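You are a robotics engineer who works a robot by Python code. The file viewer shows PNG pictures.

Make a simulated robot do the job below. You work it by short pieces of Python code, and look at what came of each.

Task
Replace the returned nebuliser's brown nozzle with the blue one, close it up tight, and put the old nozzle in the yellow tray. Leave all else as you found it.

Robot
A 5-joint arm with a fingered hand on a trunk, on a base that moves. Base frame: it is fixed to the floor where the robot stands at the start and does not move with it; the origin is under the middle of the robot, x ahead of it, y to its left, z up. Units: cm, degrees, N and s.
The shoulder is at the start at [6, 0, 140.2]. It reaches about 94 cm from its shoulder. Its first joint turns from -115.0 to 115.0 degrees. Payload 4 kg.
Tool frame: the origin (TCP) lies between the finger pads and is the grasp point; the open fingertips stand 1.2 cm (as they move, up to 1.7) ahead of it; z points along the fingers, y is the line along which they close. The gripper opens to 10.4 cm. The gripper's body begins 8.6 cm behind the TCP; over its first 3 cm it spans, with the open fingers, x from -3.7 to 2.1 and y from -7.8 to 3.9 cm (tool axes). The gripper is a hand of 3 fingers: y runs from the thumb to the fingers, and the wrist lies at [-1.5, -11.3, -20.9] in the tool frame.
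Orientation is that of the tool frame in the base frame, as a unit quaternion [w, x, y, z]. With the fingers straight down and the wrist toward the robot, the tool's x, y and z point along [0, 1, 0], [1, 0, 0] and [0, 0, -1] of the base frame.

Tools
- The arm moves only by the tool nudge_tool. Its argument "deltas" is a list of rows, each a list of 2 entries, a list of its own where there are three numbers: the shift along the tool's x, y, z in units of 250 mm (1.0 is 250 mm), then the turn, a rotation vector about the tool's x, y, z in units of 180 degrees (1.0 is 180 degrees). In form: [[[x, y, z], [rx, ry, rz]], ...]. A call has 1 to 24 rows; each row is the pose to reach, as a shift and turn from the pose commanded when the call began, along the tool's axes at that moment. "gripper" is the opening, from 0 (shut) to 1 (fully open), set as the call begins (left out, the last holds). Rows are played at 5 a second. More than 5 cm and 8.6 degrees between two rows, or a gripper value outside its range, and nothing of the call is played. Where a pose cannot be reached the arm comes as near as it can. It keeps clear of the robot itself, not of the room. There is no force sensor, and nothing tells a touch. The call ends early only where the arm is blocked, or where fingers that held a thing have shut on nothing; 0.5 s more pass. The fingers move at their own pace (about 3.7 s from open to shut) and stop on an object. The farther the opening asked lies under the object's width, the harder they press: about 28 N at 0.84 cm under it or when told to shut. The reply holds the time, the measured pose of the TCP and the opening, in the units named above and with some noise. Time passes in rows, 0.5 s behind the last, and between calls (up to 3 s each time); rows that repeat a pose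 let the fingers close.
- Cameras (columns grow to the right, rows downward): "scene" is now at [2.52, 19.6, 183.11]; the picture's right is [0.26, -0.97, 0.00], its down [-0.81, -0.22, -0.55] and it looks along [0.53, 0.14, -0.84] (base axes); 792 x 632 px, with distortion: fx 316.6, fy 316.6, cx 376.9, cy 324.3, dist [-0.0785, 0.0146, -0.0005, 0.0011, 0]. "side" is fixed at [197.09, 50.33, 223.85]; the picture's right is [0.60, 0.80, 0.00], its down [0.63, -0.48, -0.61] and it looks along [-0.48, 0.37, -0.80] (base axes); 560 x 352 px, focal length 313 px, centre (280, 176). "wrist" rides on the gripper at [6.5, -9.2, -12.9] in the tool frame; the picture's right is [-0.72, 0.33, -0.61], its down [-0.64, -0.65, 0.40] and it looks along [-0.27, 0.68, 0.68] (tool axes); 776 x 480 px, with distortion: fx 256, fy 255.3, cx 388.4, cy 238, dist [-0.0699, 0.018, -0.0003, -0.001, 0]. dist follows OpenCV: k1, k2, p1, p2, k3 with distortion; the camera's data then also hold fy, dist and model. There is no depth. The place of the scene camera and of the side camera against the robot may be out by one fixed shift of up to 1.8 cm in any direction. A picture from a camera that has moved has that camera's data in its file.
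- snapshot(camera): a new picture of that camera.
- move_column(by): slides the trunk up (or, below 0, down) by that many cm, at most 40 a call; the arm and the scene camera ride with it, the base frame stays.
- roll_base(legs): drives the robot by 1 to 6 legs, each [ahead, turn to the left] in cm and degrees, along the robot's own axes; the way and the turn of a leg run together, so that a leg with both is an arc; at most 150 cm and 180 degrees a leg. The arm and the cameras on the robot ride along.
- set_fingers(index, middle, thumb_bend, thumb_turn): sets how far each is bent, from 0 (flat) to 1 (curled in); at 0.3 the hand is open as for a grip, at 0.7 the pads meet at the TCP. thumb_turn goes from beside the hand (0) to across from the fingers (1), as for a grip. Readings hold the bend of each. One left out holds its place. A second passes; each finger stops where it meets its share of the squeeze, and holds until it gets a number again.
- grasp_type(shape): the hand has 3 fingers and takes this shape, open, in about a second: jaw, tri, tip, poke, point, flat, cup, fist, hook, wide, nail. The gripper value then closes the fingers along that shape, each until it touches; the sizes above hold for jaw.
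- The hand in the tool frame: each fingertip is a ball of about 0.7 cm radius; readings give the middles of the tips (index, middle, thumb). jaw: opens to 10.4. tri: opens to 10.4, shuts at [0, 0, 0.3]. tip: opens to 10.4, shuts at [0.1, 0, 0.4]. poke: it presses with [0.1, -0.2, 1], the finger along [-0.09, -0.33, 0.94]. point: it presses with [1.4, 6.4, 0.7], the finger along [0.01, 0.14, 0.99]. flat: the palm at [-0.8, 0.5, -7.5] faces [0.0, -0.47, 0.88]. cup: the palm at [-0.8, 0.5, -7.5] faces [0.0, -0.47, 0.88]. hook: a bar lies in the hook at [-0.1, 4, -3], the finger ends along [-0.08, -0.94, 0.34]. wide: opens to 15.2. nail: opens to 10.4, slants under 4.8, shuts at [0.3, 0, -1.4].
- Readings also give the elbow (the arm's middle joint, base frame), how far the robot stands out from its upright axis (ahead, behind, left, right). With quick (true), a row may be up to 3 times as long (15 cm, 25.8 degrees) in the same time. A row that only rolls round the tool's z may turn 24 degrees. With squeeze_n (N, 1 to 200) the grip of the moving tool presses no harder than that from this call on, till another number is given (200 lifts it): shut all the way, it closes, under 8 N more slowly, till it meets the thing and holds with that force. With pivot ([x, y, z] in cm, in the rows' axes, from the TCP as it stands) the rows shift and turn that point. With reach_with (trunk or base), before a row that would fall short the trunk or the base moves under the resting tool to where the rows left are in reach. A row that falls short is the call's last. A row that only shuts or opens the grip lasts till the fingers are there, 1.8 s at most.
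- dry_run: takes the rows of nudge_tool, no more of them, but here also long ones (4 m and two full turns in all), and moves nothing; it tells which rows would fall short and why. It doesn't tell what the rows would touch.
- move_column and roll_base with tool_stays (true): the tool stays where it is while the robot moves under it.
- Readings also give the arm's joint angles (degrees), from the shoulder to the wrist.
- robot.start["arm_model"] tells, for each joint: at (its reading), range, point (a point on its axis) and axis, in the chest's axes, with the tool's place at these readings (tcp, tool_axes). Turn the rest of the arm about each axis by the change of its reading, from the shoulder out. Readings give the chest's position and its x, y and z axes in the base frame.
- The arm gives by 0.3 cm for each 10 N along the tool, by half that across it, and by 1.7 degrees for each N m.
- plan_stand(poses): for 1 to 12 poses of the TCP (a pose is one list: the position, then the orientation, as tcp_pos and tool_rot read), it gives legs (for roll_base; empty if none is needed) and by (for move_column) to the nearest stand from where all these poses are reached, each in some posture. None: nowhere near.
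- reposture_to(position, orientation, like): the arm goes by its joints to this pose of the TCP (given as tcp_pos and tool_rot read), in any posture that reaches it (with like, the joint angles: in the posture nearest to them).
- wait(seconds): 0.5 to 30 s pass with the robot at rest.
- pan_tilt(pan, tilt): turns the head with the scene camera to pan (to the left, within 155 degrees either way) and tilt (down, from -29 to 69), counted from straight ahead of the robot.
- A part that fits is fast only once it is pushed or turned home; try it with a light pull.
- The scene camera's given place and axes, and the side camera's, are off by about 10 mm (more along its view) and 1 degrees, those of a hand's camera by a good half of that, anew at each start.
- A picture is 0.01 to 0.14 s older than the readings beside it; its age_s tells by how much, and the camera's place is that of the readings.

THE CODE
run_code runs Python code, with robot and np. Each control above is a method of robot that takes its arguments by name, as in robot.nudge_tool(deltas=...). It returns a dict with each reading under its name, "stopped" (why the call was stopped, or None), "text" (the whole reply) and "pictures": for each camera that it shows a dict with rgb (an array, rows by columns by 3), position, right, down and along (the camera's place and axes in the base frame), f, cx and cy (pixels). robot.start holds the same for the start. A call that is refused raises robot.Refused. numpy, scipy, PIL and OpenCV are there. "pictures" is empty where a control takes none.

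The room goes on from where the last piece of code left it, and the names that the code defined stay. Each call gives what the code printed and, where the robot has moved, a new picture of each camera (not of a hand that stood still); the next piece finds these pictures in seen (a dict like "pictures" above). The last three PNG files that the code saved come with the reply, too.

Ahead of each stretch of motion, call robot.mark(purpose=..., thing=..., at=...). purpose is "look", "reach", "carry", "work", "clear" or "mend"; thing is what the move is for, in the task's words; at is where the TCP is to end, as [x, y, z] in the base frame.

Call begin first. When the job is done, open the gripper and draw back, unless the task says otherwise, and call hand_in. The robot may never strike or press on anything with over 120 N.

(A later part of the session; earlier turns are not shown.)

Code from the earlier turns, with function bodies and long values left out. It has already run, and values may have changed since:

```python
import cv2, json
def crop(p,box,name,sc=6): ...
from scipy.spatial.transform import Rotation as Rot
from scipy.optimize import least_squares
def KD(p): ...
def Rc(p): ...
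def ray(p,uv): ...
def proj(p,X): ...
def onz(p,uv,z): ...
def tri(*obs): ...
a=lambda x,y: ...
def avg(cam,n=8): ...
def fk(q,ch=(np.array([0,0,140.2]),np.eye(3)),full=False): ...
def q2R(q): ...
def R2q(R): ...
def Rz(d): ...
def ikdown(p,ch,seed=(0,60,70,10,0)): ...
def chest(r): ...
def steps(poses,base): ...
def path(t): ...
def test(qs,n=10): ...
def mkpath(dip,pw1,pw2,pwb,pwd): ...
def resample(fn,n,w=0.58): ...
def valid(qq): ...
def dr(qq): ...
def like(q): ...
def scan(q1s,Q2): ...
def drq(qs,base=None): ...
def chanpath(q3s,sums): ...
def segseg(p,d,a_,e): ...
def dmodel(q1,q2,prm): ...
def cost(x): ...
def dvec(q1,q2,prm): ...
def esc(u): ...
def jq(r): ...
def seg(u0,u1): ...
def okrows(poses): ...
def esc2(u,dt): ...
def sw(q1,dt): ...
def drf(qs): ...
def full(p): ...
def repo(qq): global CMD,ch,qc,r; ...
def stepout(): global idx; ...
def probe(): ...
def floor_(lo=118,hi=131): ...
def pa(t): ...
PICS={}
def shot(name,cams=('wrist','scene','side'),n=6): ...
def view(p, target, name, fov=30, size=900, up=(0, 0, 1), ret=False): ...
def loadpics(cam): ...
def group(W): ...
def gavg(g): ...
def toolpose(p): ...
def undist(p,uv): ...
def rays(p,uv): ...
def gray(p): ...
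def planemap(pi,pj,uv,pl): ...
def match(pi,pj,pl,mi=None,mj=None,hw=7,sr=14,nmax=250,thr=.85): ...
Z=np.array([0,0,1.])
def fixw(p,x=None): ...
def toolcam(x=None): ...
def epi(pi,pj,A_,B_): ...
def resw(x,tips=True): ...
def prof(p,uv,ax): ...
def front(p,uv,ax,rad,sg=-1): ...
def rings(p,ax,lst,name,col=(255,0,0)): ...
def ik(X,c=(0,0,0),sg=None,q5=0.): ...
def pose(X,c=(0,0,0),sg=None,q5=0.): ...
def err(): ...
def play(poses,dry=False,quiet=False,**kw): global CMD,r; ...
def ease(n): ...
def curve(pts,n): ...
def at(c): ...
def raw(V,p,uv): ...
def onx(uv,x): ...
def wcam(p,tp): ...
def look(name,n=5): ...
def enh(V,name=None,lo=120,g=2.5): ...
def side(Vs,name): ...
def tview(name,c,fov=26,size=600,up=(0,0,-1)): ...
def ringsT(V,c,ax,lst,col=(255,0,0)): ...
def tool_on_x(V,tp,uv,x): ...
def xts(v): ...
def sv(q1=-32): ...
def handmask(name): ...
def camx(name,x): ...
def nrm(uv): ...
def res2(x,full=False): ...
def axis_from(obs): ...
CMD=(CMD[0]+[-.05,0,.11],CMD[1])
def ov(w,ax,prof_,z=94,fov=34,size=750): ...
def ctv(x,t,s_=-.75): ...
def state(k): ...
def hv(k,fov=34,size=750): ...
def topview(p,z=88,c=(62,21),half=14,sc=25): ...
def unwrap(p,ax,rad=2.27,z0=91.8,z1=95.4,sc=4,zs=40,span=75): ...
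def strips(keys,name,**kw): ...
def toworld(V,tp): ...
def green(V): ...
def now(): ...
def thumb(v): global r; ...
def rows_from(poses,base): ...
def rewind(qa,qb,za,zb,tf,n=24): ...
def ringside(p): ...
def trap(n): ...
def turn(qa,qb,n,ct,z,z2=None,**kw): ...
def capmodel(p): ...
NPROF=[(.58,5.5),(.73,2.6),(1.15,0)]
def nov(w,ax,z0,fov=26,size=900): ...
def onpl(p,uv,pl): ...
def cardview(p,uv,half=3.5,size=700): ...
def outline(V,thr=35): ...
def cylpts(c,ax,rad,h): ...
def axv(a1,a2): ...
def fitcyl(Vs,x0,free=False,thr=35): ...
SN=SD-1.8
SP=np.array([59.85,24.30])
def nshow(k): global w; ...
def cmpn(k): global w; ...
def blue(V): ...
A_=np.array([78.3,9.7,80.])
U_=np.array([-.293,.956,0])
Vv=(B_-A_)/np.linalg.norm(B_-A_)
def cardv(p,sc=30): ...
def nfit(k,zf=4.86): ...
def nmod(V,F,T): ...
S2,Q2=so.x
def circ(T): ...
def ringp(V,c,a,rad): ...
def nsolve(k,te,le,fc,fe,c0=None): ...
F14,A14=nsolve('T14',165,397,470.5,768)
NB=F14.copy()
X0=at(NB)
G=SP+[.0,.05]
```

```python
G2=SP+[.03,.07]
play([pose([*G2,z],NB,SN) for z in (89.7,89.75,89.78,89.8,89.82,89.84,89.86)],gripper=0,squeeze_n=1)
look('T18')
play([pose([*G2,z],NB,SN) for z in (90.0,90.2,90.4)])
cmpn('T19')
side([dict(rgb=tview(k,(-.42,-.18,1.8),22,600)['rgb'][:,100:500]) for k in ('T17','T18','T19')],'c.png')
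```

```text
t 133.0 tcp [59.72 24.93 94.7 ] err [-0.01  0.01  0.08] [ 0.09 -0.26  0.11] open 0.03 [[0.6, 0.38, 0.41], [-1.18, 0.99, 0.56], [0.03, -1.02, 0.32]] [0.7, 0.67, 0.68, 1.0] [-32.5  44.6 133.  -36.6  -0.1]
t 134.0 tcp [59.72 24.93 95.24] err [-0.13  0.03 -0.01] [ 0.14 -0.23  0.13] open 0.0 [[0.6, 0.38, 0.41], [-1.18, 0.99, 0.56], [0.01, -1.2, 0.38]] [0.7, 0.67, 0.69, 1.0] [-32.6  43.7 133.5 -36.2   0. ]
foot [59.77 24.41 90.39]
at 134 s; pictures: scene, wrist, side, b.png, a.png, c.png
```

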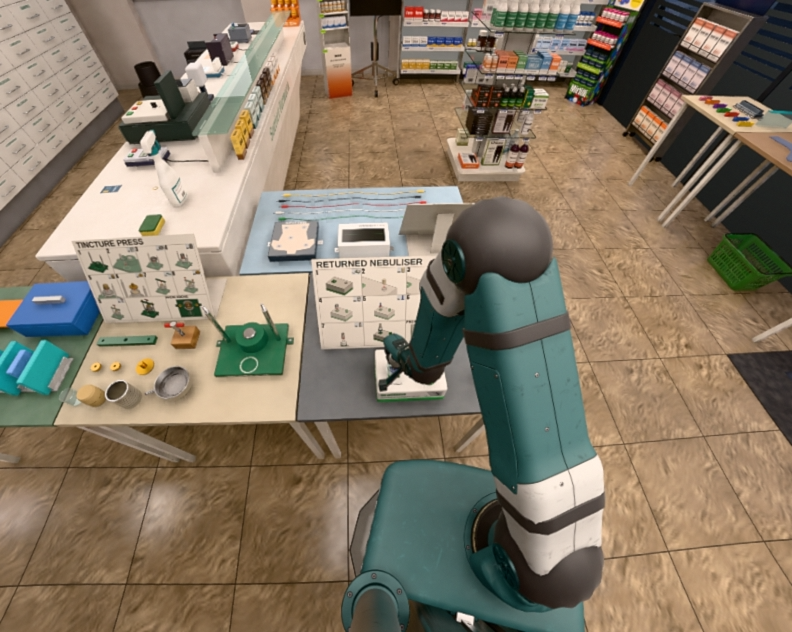

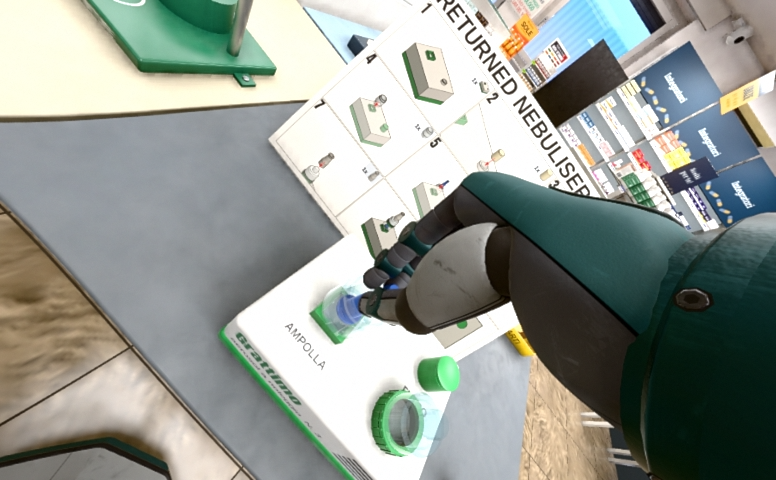

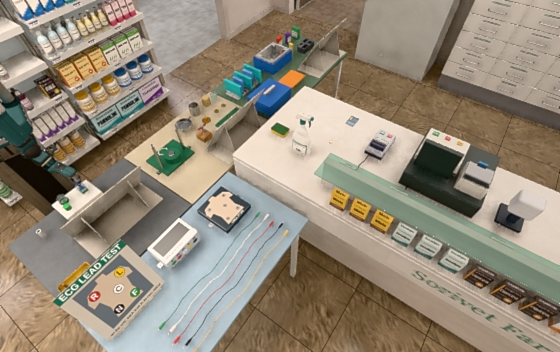

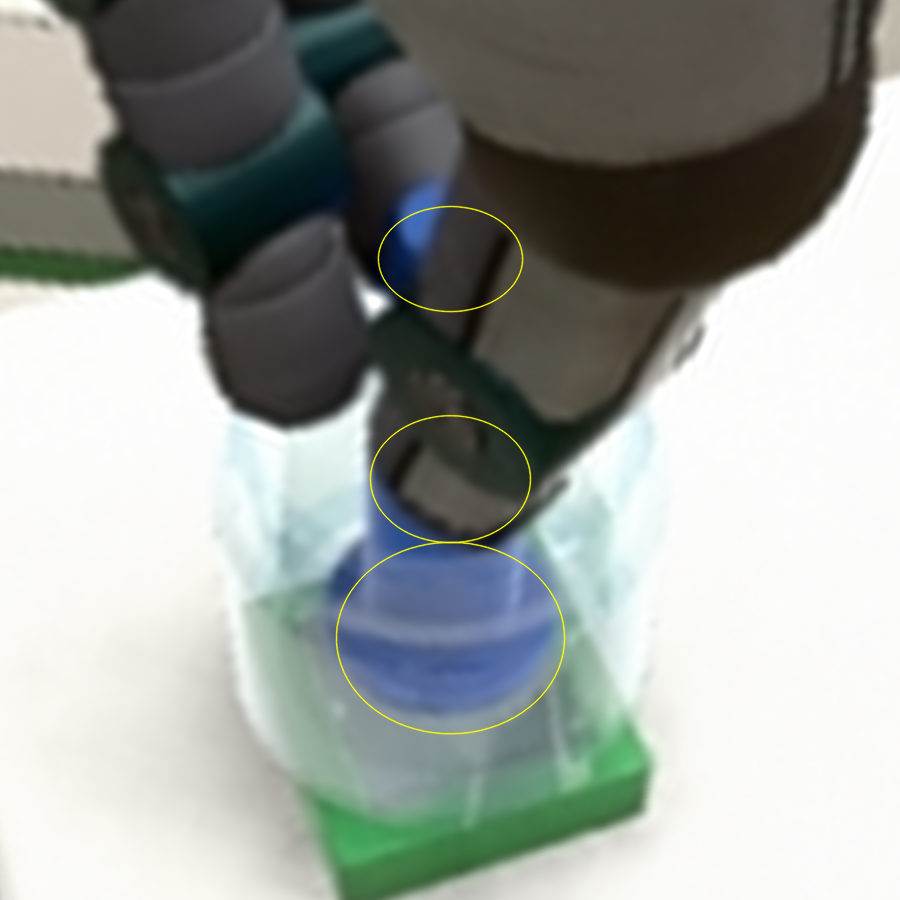

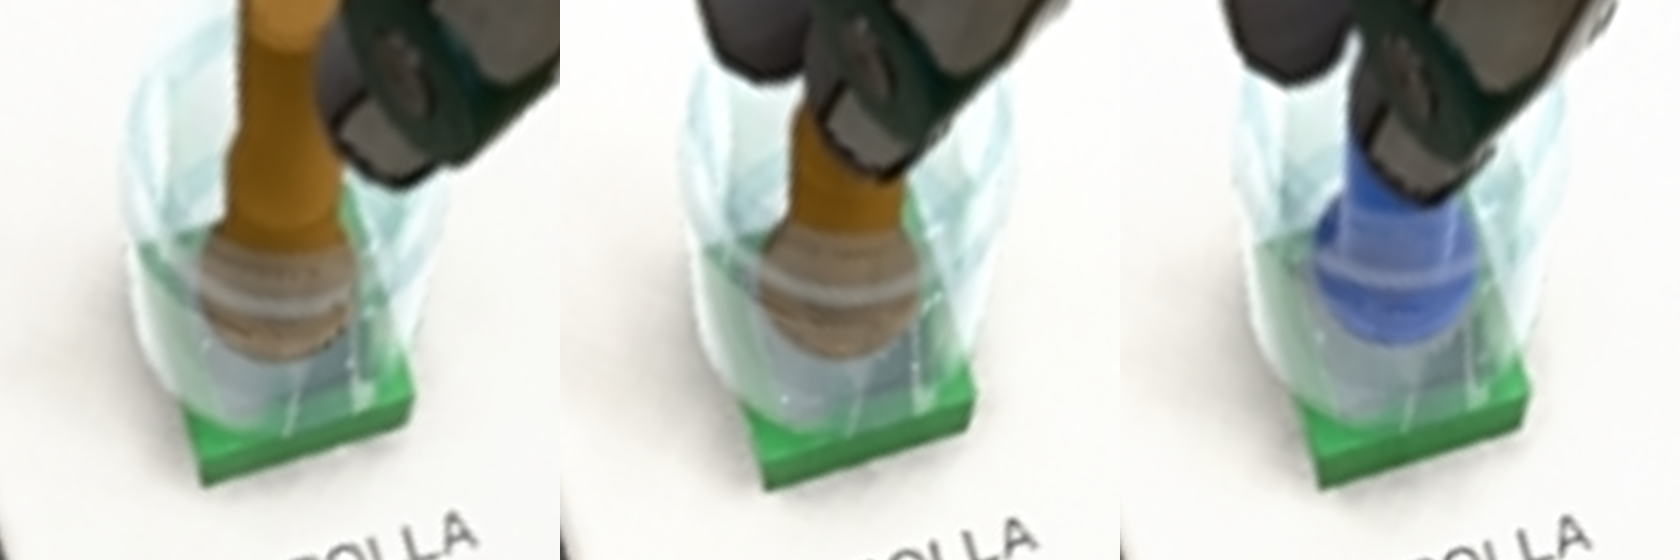

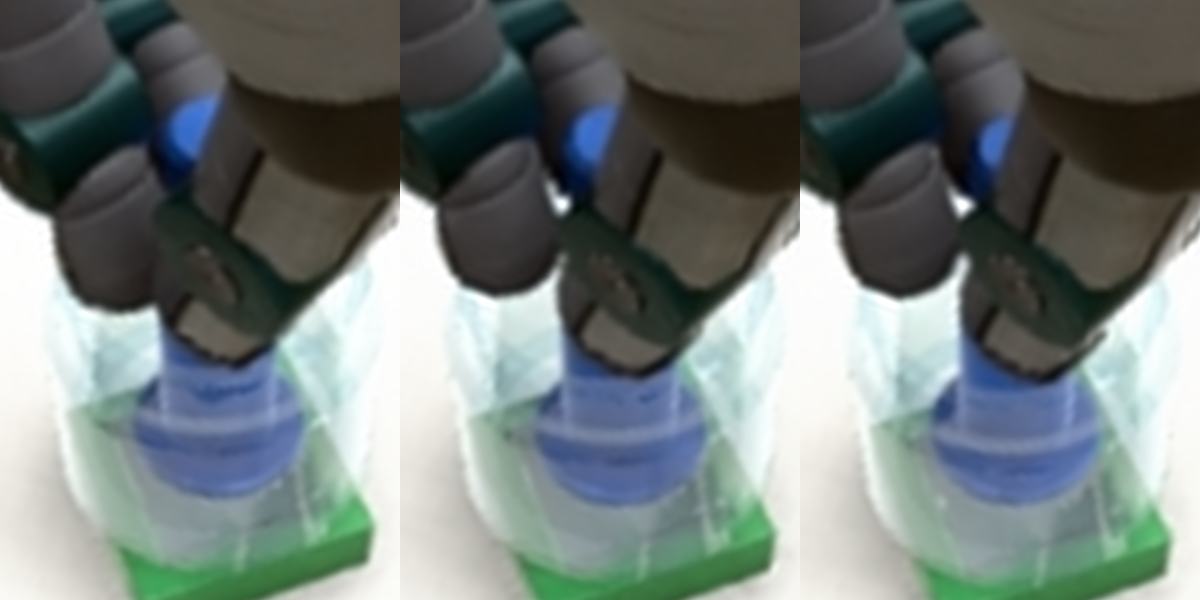

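```python
def W_(k): return wcam(PICS[k]['wrist'],PICS[k]['w']['tp'])
CUP=[(1.6,93.55),(1.9,92.5),(1.9,89.5)]
Vs=[]
for k in ('T10','T18','T19'):
    V=view(W_(k),(*SP,91),None,17,620);Vs.append(ringsT(enh(V,None,60,2),(*SP,0),Z,CUP+[(1.15,90)]))
side(Vs,'a.png')
side([enh(view(W_(k),(*SP,91),None,17,620),None,60,2) for k in ('T10','T18','T19')],'b.png')
```

```text
at 134 s; pictures: a.png, b.png
```

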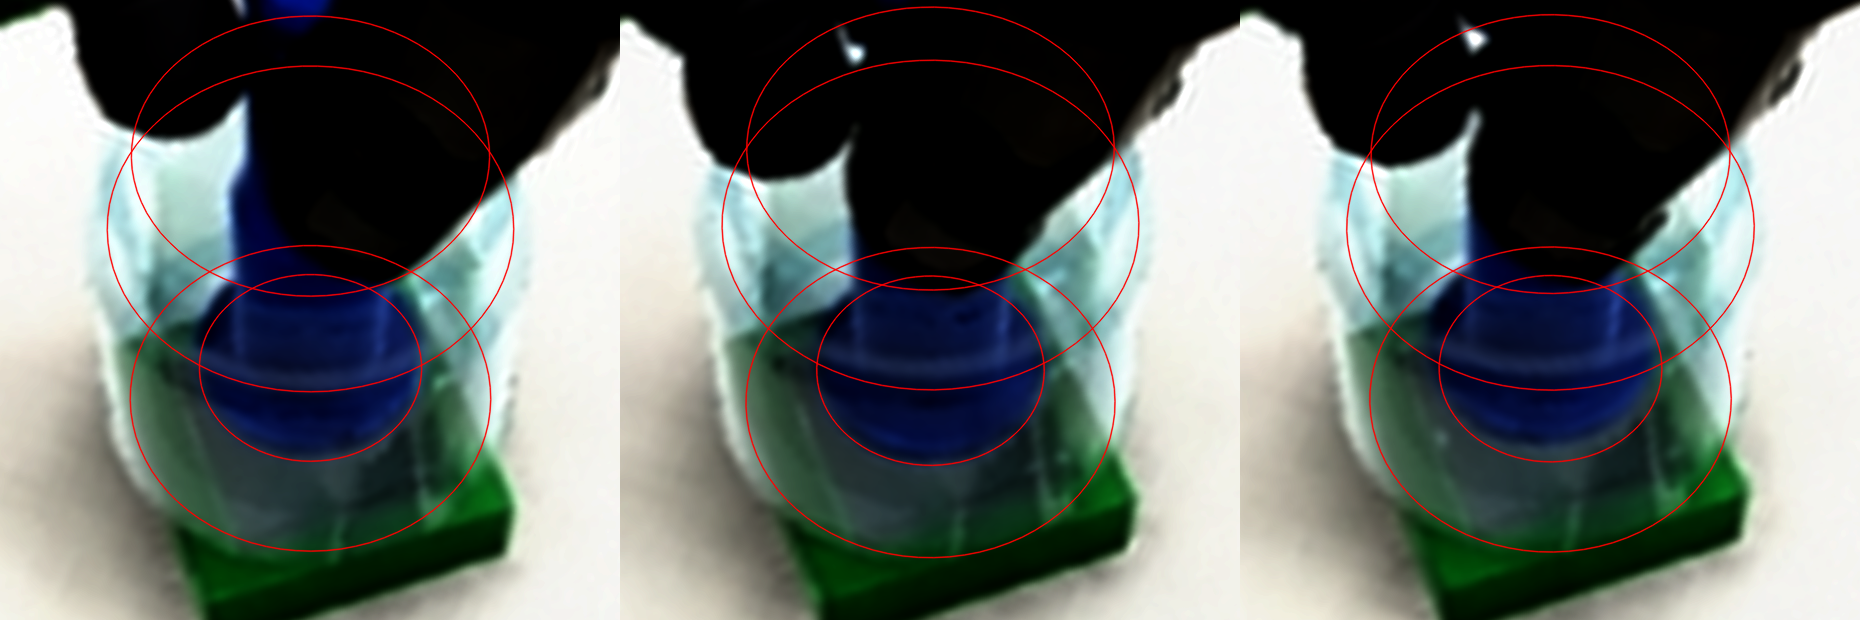

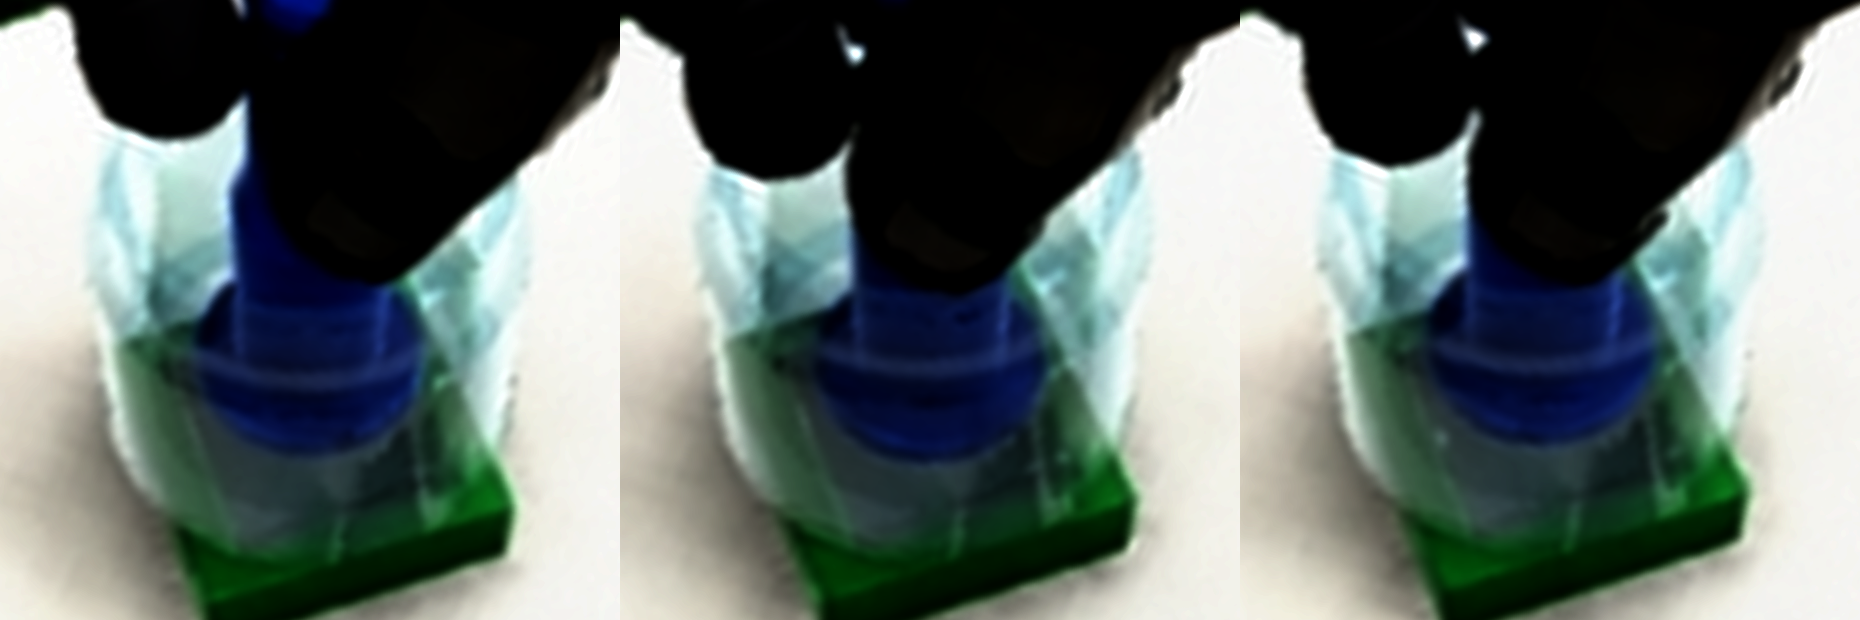

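```python
NC=np.cross(U_,Vv);NC/=np.linalg.norm(NC)
from matplotlib.path import Path as MP_ if False else None
```

```text
Traceback (most recent call last):
  File "code114", line 2
    from matplotlib.path import Path as MP_ if False else None
                                            ^^
SyntaxError: invalid syntax
at 134 s; pictures: none, as the robot has not moved
```

```python
NC=np.cross(U_,Vv);NC/=np.linalg.norm(NC)
BOX=np.array([[52.5,27.6],[58.8,8.5],[72,12.9],[65.8,32]],np.float32)
def gray(p):
    g=np.array(p['rgb'],np.float32).mean(2);g=g-cv2.GaussianBlur(g,(0,0),5);g=g/np.sqrt(cv2.GaussianBlur(g*g,(0,0),8)+30);return np.clip(128+45*g,0,255).astype(np.uint8)
def hitp(p,uv):
    o,d=ray(p,uv);X=o+d*(88-o[2])/d[2]
    if d[2]<0 and cv2.pointPolygonTest(BOX,tuple(map(float,X[:2])),True)>-.3:
        if np.linalg.norm(X[:2]-[56,22.5])<4 and X[0]<57.5 or cv2.pointPolygonTest(BOX,tuple(map(float,X[:2])),True)<.3 and X[1]>25: return X
        return None
    X=o+d*((A_-o)@NC)/(d@NC);u,v=(X-A_)@U_,(X-A_)@Vv
    if 0<u<42.5 and 0<v<30 and (X-o)@d>0: return X
def regis(ka,kb):
    a,b=W_(ka),W_(kb);ga,gb=gray(a),gray(b);m=np.full(ga.shape,255,np.uint8)
    cv2.fillPoly(m,[np.array([[350,270],[380,230],[465,160],[776,190],[776,480],[600,480],[350,340]])],0)
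    p0=cv2.goodFeaturesToTrack(ga,900,.02,5,mask=m);p1,st,er=cv2.calcOpticalFlowPyrLK(ga,gb,p0,None,winSize=(13,13),maxLevel=2)
    L=[(hitp(a,u[0]),v[0]) for u,v,s in zip(p0,p1,st) if s];L=[l for l in L if l[0] is not None];X=np.array([l[0] for l in L]);uv=np.array([l[1] for l in L])
    def cam(x):
        o=dict(b);o['position']=b['position']+x[:3];o['right'],o['down'],o['along']=(Rot.from_rotvec(np.radians(x[3:])).as_matrix()@Rc(b)).T;return o
    so=least_squares(lambda x:np.r_[(proj(cam(x),X)-uv).ravel(),x*.3],np.zeros(6),loss='cauchy',f_scale=.2)
    print(kb,len(X),(X[:,2]==88).sum(),so.x.round(3),np.median(np.abs(so.fun)).round(3),'cam move',cam(so.x)['position']-a['position']);return cam(so.x)
RG={k:regis('T18',k) for k in ('T9','T10','T17','T18','T19')}
side([dict(rgb=ringsT(view(RG[k],(*SP,92.7),None,24,900),(*SP,90),Z,NPROF,(255,255,0))['rgb'][:,260:640]) for k in RG],'a.png')
```

```text
T9 209 19 [-0.06 -0.05  0.09 -0.   -0.1  -0.01] 0.042 cam move [-0.02 -0.17 -0.03]
T10 209 19 [ 0.08  0.03  0.04  0.05 -0.06 -0.04] 0.048 cam move [ 0.05 -0.14  0.63]
T17 209 19 [ 0.04 -0.01  0.05  0.1  -0.12 -0.05] 0.035 cam move [-0.11 -0.04 -0.07]
T18 209 19 [ 0.  0. -0. -0. -0. -0.] 0.0 cam move [ 0.  0. -0.]
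T19 209 19 [ 0.01 -0.02 -0.03 -0.04  0.07 -0.01] 0.043 cam move [-0.11 -0.02  0.43]
at 134 s; pictures: a.png
```

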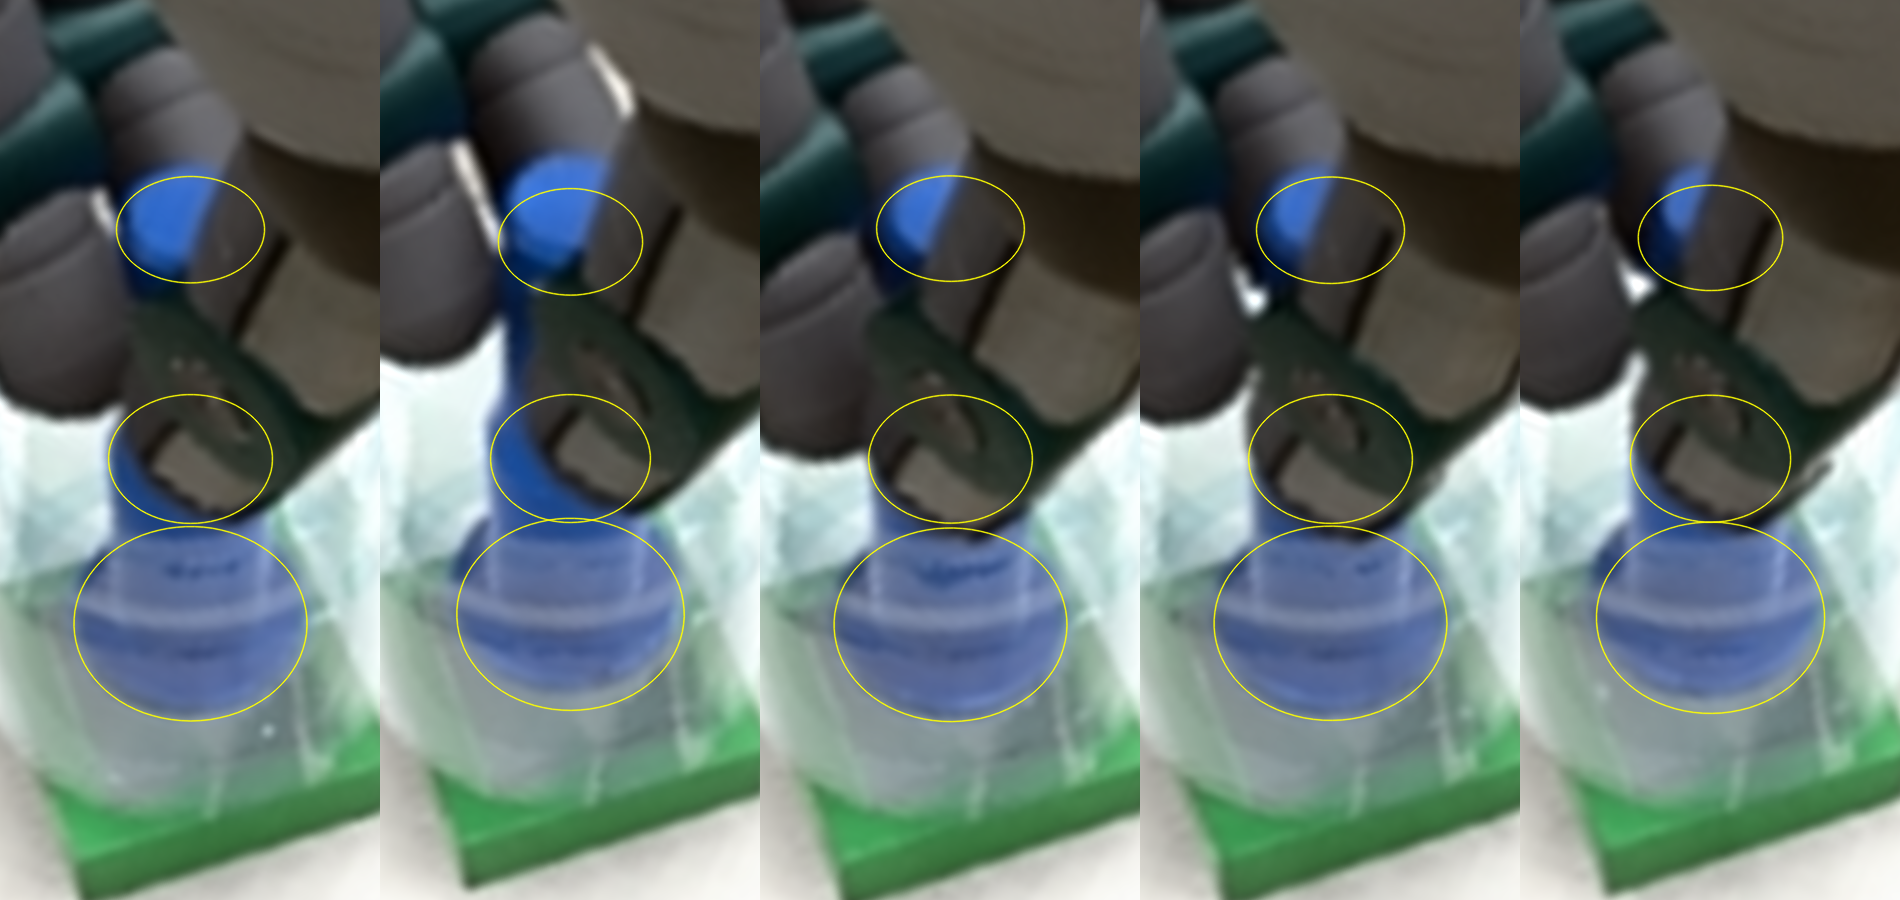

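```python
for k in ('W','X','T8','T5','T6','T15','Y'): RG[k]=regis('T18',k)
side([dict(rgb=ringsT(view(RG[k],(*SP,92.7),None,24,900),(*SP,90),Z,NPROF,(255,255,0))['rgb'][:,260:640]) for k in ('W','X','T8','T9','T17')],'a.png')
side([dict(rgb=ringsT(view(RG[k],(*SP,92.7),None,24,900),(*SP,90),Z,[(.38,0),(.38,2.4)],(255,0,0))['rgb'][:,260:640]) for k in ('Y','T5','T6','T15')],'b.png')
```

```text
W 206 19 [ 0.02  0.01  0.   -0.04 -0.12  0.14] 0.253 cam move [ 0.38 -0.02  2.86]
X 203 19 [ 0.06  0.06 -0.01  0.01 -0.04 -0.03] 0.06 cam move [0.48 0.05 0.79]
T8 209 19 [-0.06  0.01  0.07 -0.02 -0.06  0.04] 0.043 cam move [ 0.08 -0.12  0.12]
T5 206 19 [ 0.3  -1.26 -2.36  4.42  0.62 -0.07] 10.413 cam move [ 0.89 -1.16  2.46]
T6 205 19 [ 0.02 -0.05 -0.01  0.15 -0.   -0.03] 14.094 cam move [ 0.08 -0.16  2.76]
T15 205 19 [-0.09 -0.2  -0.41  0.58 -0.47 -0.08] 13.866 cam move [-0.1  -0.21  2.37]
Y 206 19 [ 1.05  0.54 -5.61  4.53  0.75 -0.76] 6.31 cam move [1.49 0.54 0.7 ]
at 134 s; pictures: a.png, b.png
```

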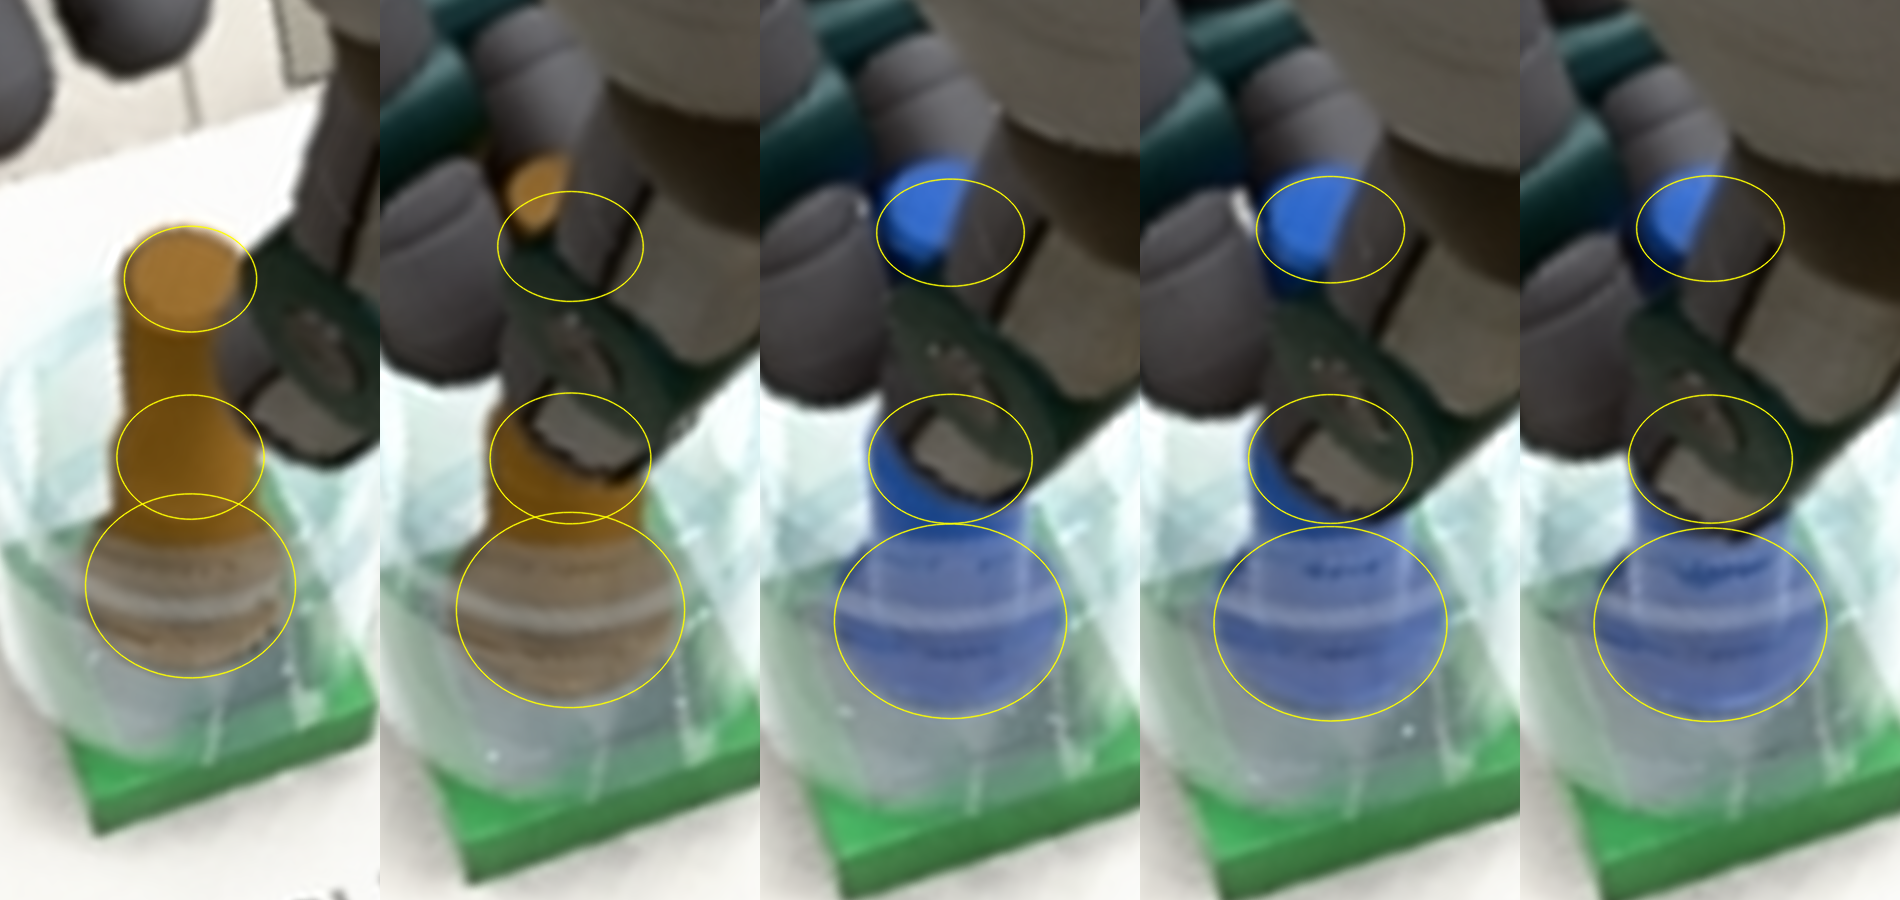

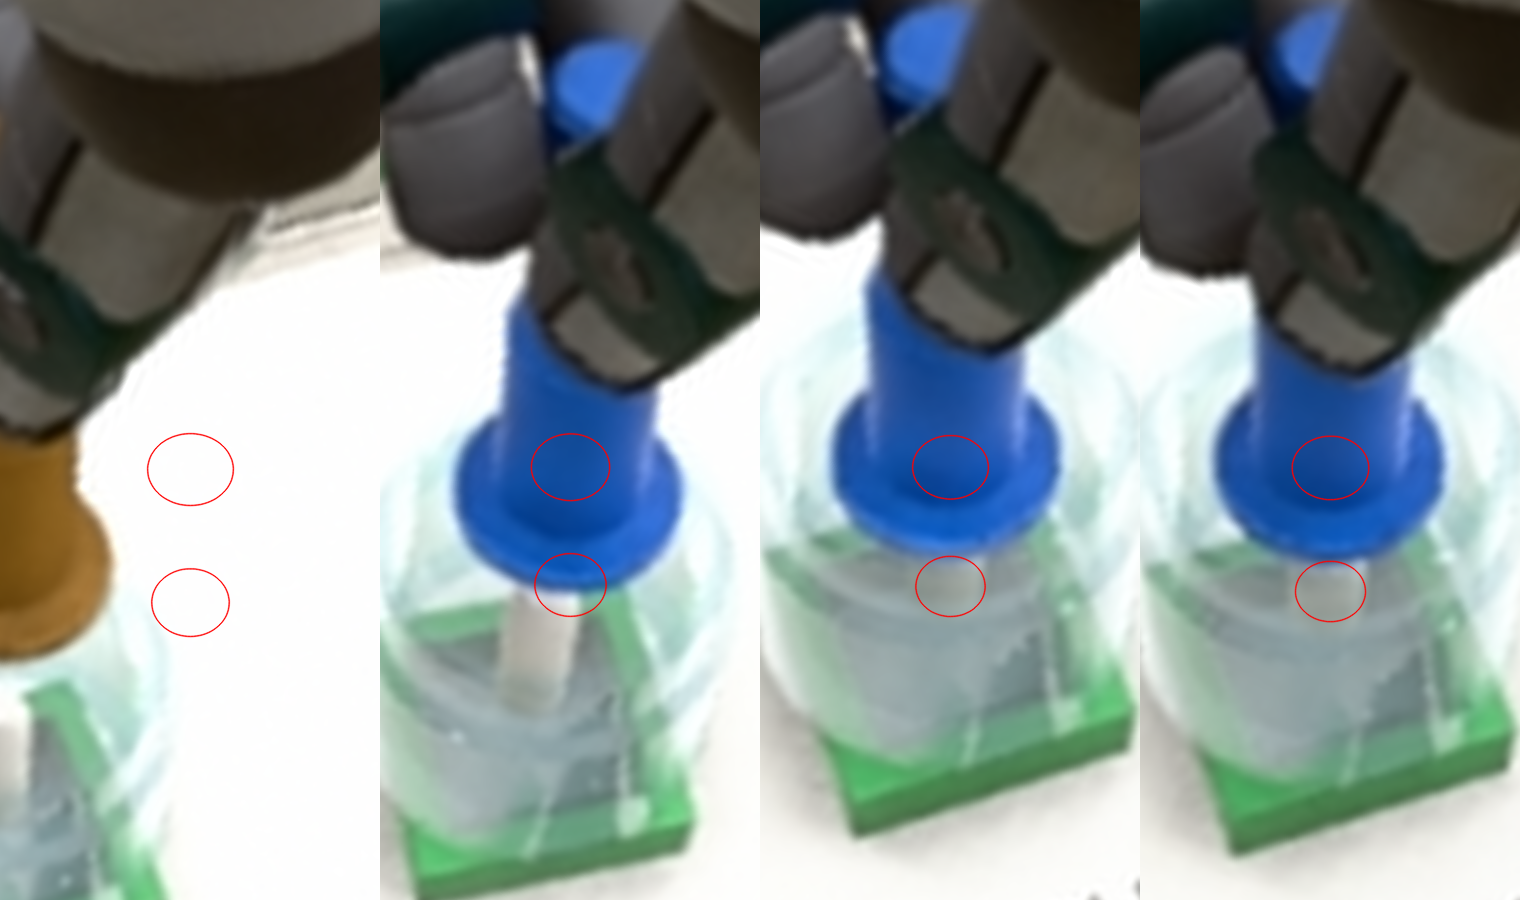

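```python
def regis(ka,kb,a=None):
    a=W_(ka) if a is None else a;b=W_(kb);ga,gb=gray(a),gray(b);m=np.full(ga.shape,255,np.uint8)
    cv2.fillPoly(m,[np.array([[350,270],[380,230],[465,160],[776,190],[776,480],[600,480],[350,340]])],0)
    p0=cv2.goodFeaturesToTrack(ga,900,.02,5,mask=m);L=[(hitp(a,u[0]),u[0]) for u in p0];L=[l for l in L if l[0] is not None];X=np.array([l[0] for l in L]);p0=np.array([l[1] for l in L],np.float32)[:,None]
    g0=proj(b,X).astype(np.float32)[:,None]
    p1,st,er=cv2.calcOpticalFlowPyrLK(ga,gb,p0,g0.copy(),winSize=(11,11),maxLevel=0,flags=cv2.OPTFLOW_USE_INITIAL_FLOW)
    ok=(st[:,0]>0)&(np.linalg.norm(p1-g0,axis=2)[:,0]<3);X=X[ok];uv=p1[ok,0]
    def cam(x):
        o=dict(b);o['position']=b['position']+x[:3];o['right'],o['down'],o['along']=(Rot.from_rotvec(np.radians(x[3:])).as_matrix()@Rc(b)).T;return o
    so=least_squares(lambda x:np.r_[(proj(cam(x),X)-uv).ravel(),x*.5],np.zeros(6),loss='cauchy',f_scale=.2)
    print(kb,len(X),(X[:,2]==88).sum(),so.x.round(3),np.median(np.abs(so.fun)).round(3),'cam move',cam(so.x)['position']-a['position']);return cam(so.x)
def nrow(ks,n='a.png'):
    for k in ks: RG[k]=regis('T18',k)
    side([dict(rgb=ringsT(view(RG[k],(*SP,92.7),None,24,900),(*SP,90),Z,NPROF,(255,255,0))['rgb'][:,260:640]) for k in ks],n)
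CC=np.array([-.3,-.05,0]);G3=SP+[.12,.05]
robot.mark(purpose='work',thing='blue nozzle',at=pose([*G3,94.85],CC,SN)[0].round(1).tolist())
play([pose([*G2,z],NB,SN) for z in (90.1,89.95)])
play([CMD,CMD,pose([*G3,94.85],CC,SN)],gripper=.19)
look('T20');P,R=now();print(R.T@(np.array([*SP,94.5])-P));nrow(('W','T17','T19','T20'))
```

```text
t 134.7 tcp [59.72 24.93 94.79] err [-0.05 -0.01  0.07] [ 0.04 -0.18  0.11] open 0.0 [[0.6, 0.38, 0.41], [-1.18, 0.99, 0.56], [0.0, -1.21, 0.26]] [0.7, 0.67, 0.69, 1.0] [-32.5  44.4 133.1 -36.4  -0.1]
t 136.4 tcp [59.85 24.63 94.85] err [-0.07  0.   -0.07] [ 0.04 -0.06  0.05] open 2.0 [[0.65, 1.69, 0.4], [-1.1, 1.75, 0.41], [0.01, -1.85, 0.34]] [0.62, 0.62, 0.62, 1.0] [-32.1  44.5 133.1 -36.4   0. ]
[-0.32 -0.13  0.28]
W 203 19 [ 0.03  0.02  0.01 -0.05 -0.09  0.15] 0.081 cam move [ 0.4  -0.01  2.88]
T17 208 19 [ 0.04 -0.01  0.05  0.1  -0.12 -0.06] 0.039 cam move [-0.11 -0.04 -0.07]
T19 207 19 [ 0.01 -0.02 -0.02 -0.05  0.07 -0.01] 0.05 cam move [-0.11 -0.02  0.44]
T20 205 19 [ 0.06  0.04  0.07  0.04 -0.04 -0.04] 0.058 cam move [ 0.19 -0.15  0.12]
at 136 s; pictures: scene, wrist, side, a.png
```

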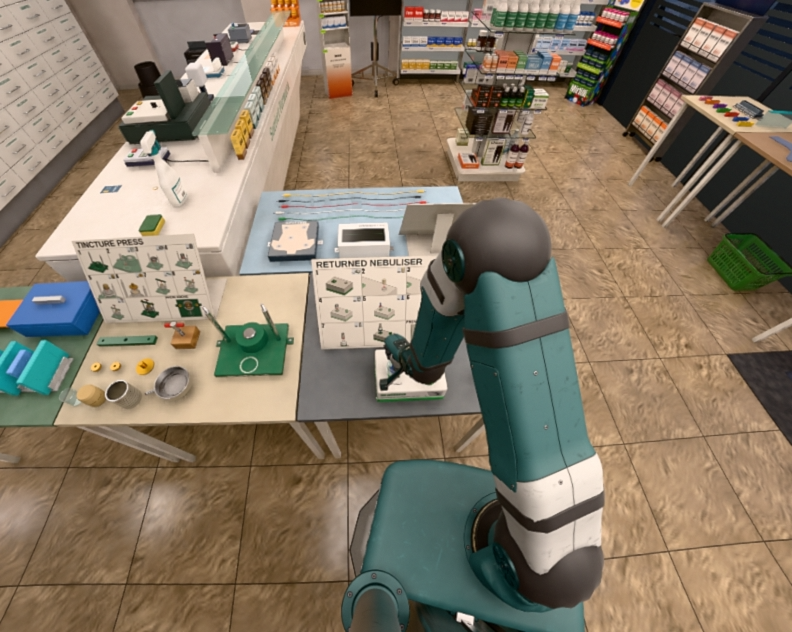

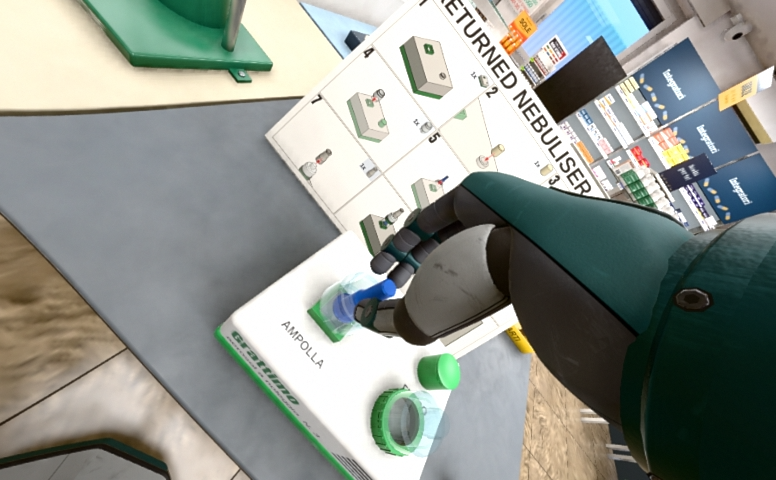

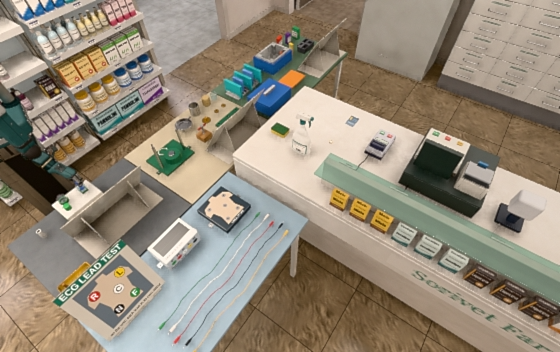

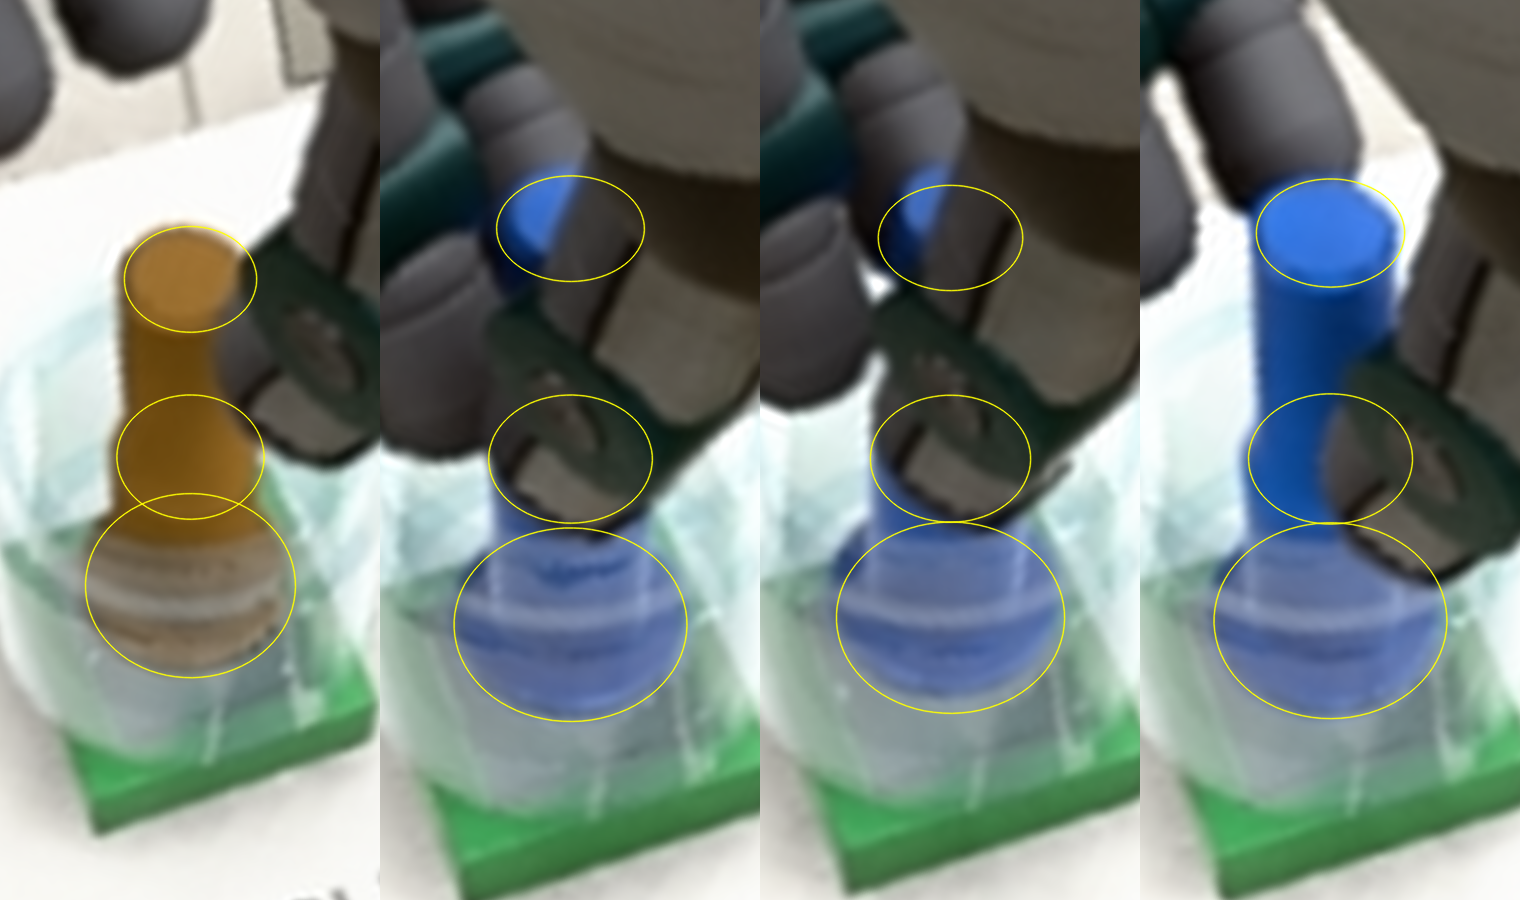

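```python
play([CMD],gripper=0,squeeze_n=1)
look('T21');nrow(('T20','T21'))
```

```text
t 137.6 tcp [59.85 24.63 94.85] err [0.02 0.05 0.03] [ 0.14 -0.23  0.05] open 0.42 [[0.54, 0.35, 0.39], [-1.06, 0.83, 0.28], [0.02, -1.75, 0.35]] [0.69, 0.7, 0.64, 1.0] [-32.1  44.4 133.1 -36.5   0. ]
T20 205 19 [ 0.06  0.04  0.07  0.04 -0.04 -0.04] 0.058 cam move [ 0.19 -0.15  0.12]
T21 204 19 [ 0.02  0.03  0.01 -0.06  0.09 -0.02] 0.047 cam move [ 0.18 -0.14  0.12]
at 138 s; pictures: scene, wrist, side, a.png
```

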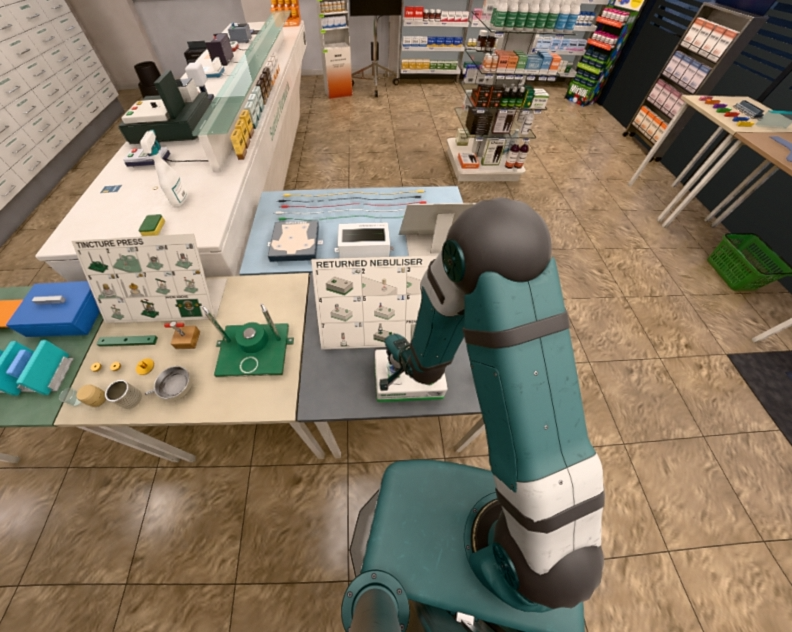

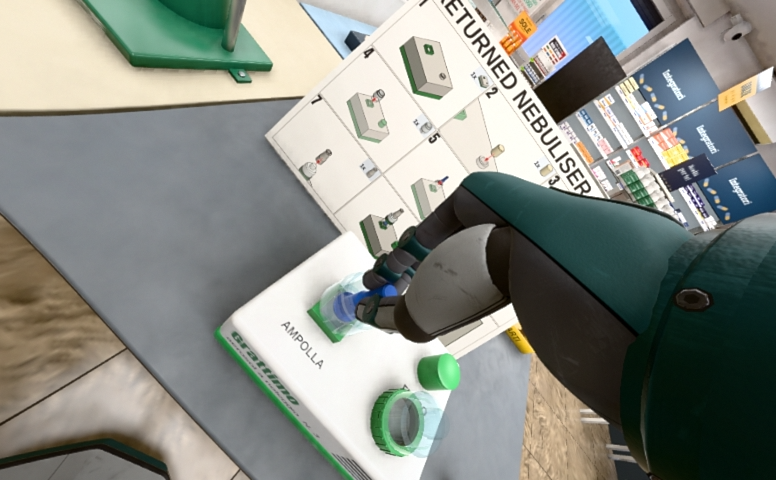

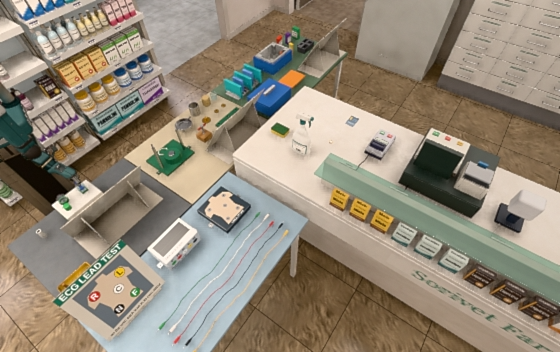

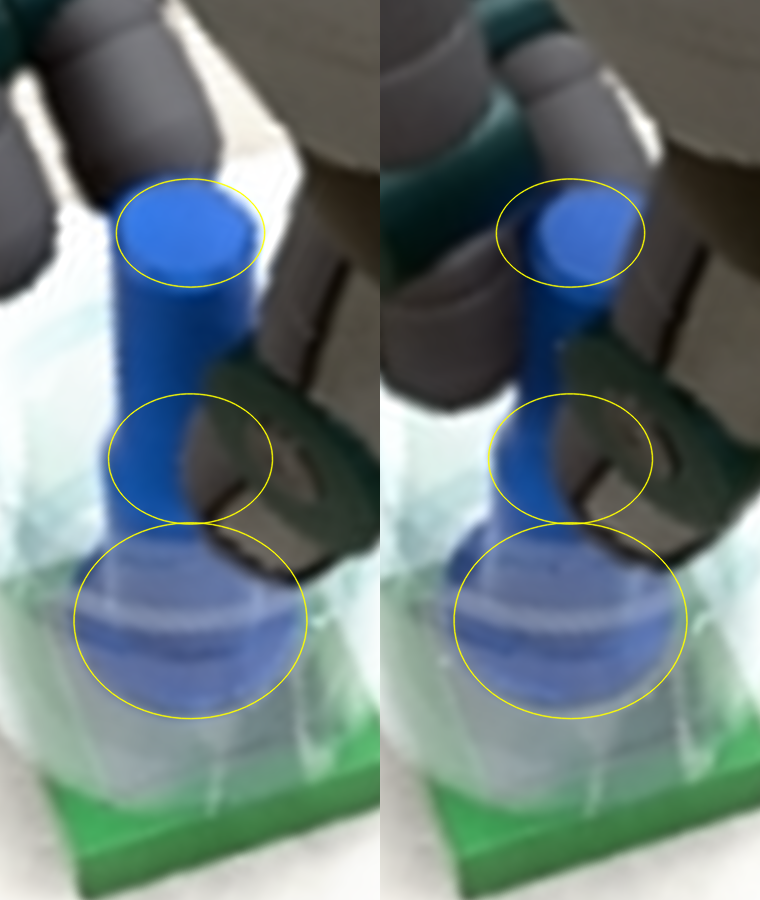

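```python
robot.mark(purpose='clear',thing='blue nozzle',at=CMD[0].round(1).tolist())
play([CMD],gripper=.2)
look('T22',8);nrow(('W','T20','T21','T22'))
for k in ('W','T20','T22'):
    c=RG[k];d=np.array([*SP,0])-c['position'];d[2]=0;d/=np.linalg.norm(d);n=np.array([-d[1],d[0],0]);ss=np.arange(-1,1,.005);out=[]
    for z in (95.3,94.6,93.8):
        uv=proj(c,np.array([*SP,z])+np.outer(ss,n)).astype(np.float32);g=cv2.remap(np.array(c['rgb'],np.float32),uv[None,:,0],uv[None,:,1],cv2.INTER_CUBIC)[0].mean(1);g=np.gradient(cv2.GaussianBlur(g[:,None],(1,31),5)[:,0])
        out.append((round(ss[260+np.argmax(g[260:360])],3),round(ss[60+np.argmin(g[60:120])],3)))
    print(k,out)
```

```text
t 139.0 tcp [59.85 24.63 94.85] err [-0.12 -0.03 -0.08] [ 0.04 -0.06  0.05] open 2.32 [[0.57, 1.84, 0.43], [-1.08, 1.76, 0.37], [0.04, -1.9, 0.25]] [0.61, 0.62, 0.6, 1.0] [-32.1  44.5 133.2 -36.5   0. ]
W 203 19 [ 0.03  0.02  0.01 -0.05 -0.09  0.15] 0.081 cam move [ 0.4  -0.01  2.88]
T20 205 19 [ 0.06  0.04  0.07  0.04 -0.04 -0.04] 0.058 cam move [ 0.19 -0.15  0.12]
T21 204 19 [ 0.02  0.03  0.01 -0.06  0.09 -0.02] 0.047 cam move [ 0.18 -0.14  0.12]
T22 206 19 [ 0.06  0.04  0.06  0.   -0.04 -0.04] 0.047 cam move [ 0.13 -0.19  0.1 ]
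W [(np.float64(0.64), np.float64(-0.585)), (np.float64(0.66), np.float64(-0.405)), (np.float64(0.65), np.float64(-0.7))]
T20 [(np.float64(0.635), np.float64(-0.53)), (np.float64(0.63), np.float64(-0.455)), (np.float64(0.63), np.float64(-0.7))]
T22 [(np.float64(0.71), np.float64(-0.455)), (np.float64(0.695), np.float64(-0.455)), (np.float64(0.705), np.float64(-0.7))]
at 139 s; pictures: scene, wrist, side, a.png
```

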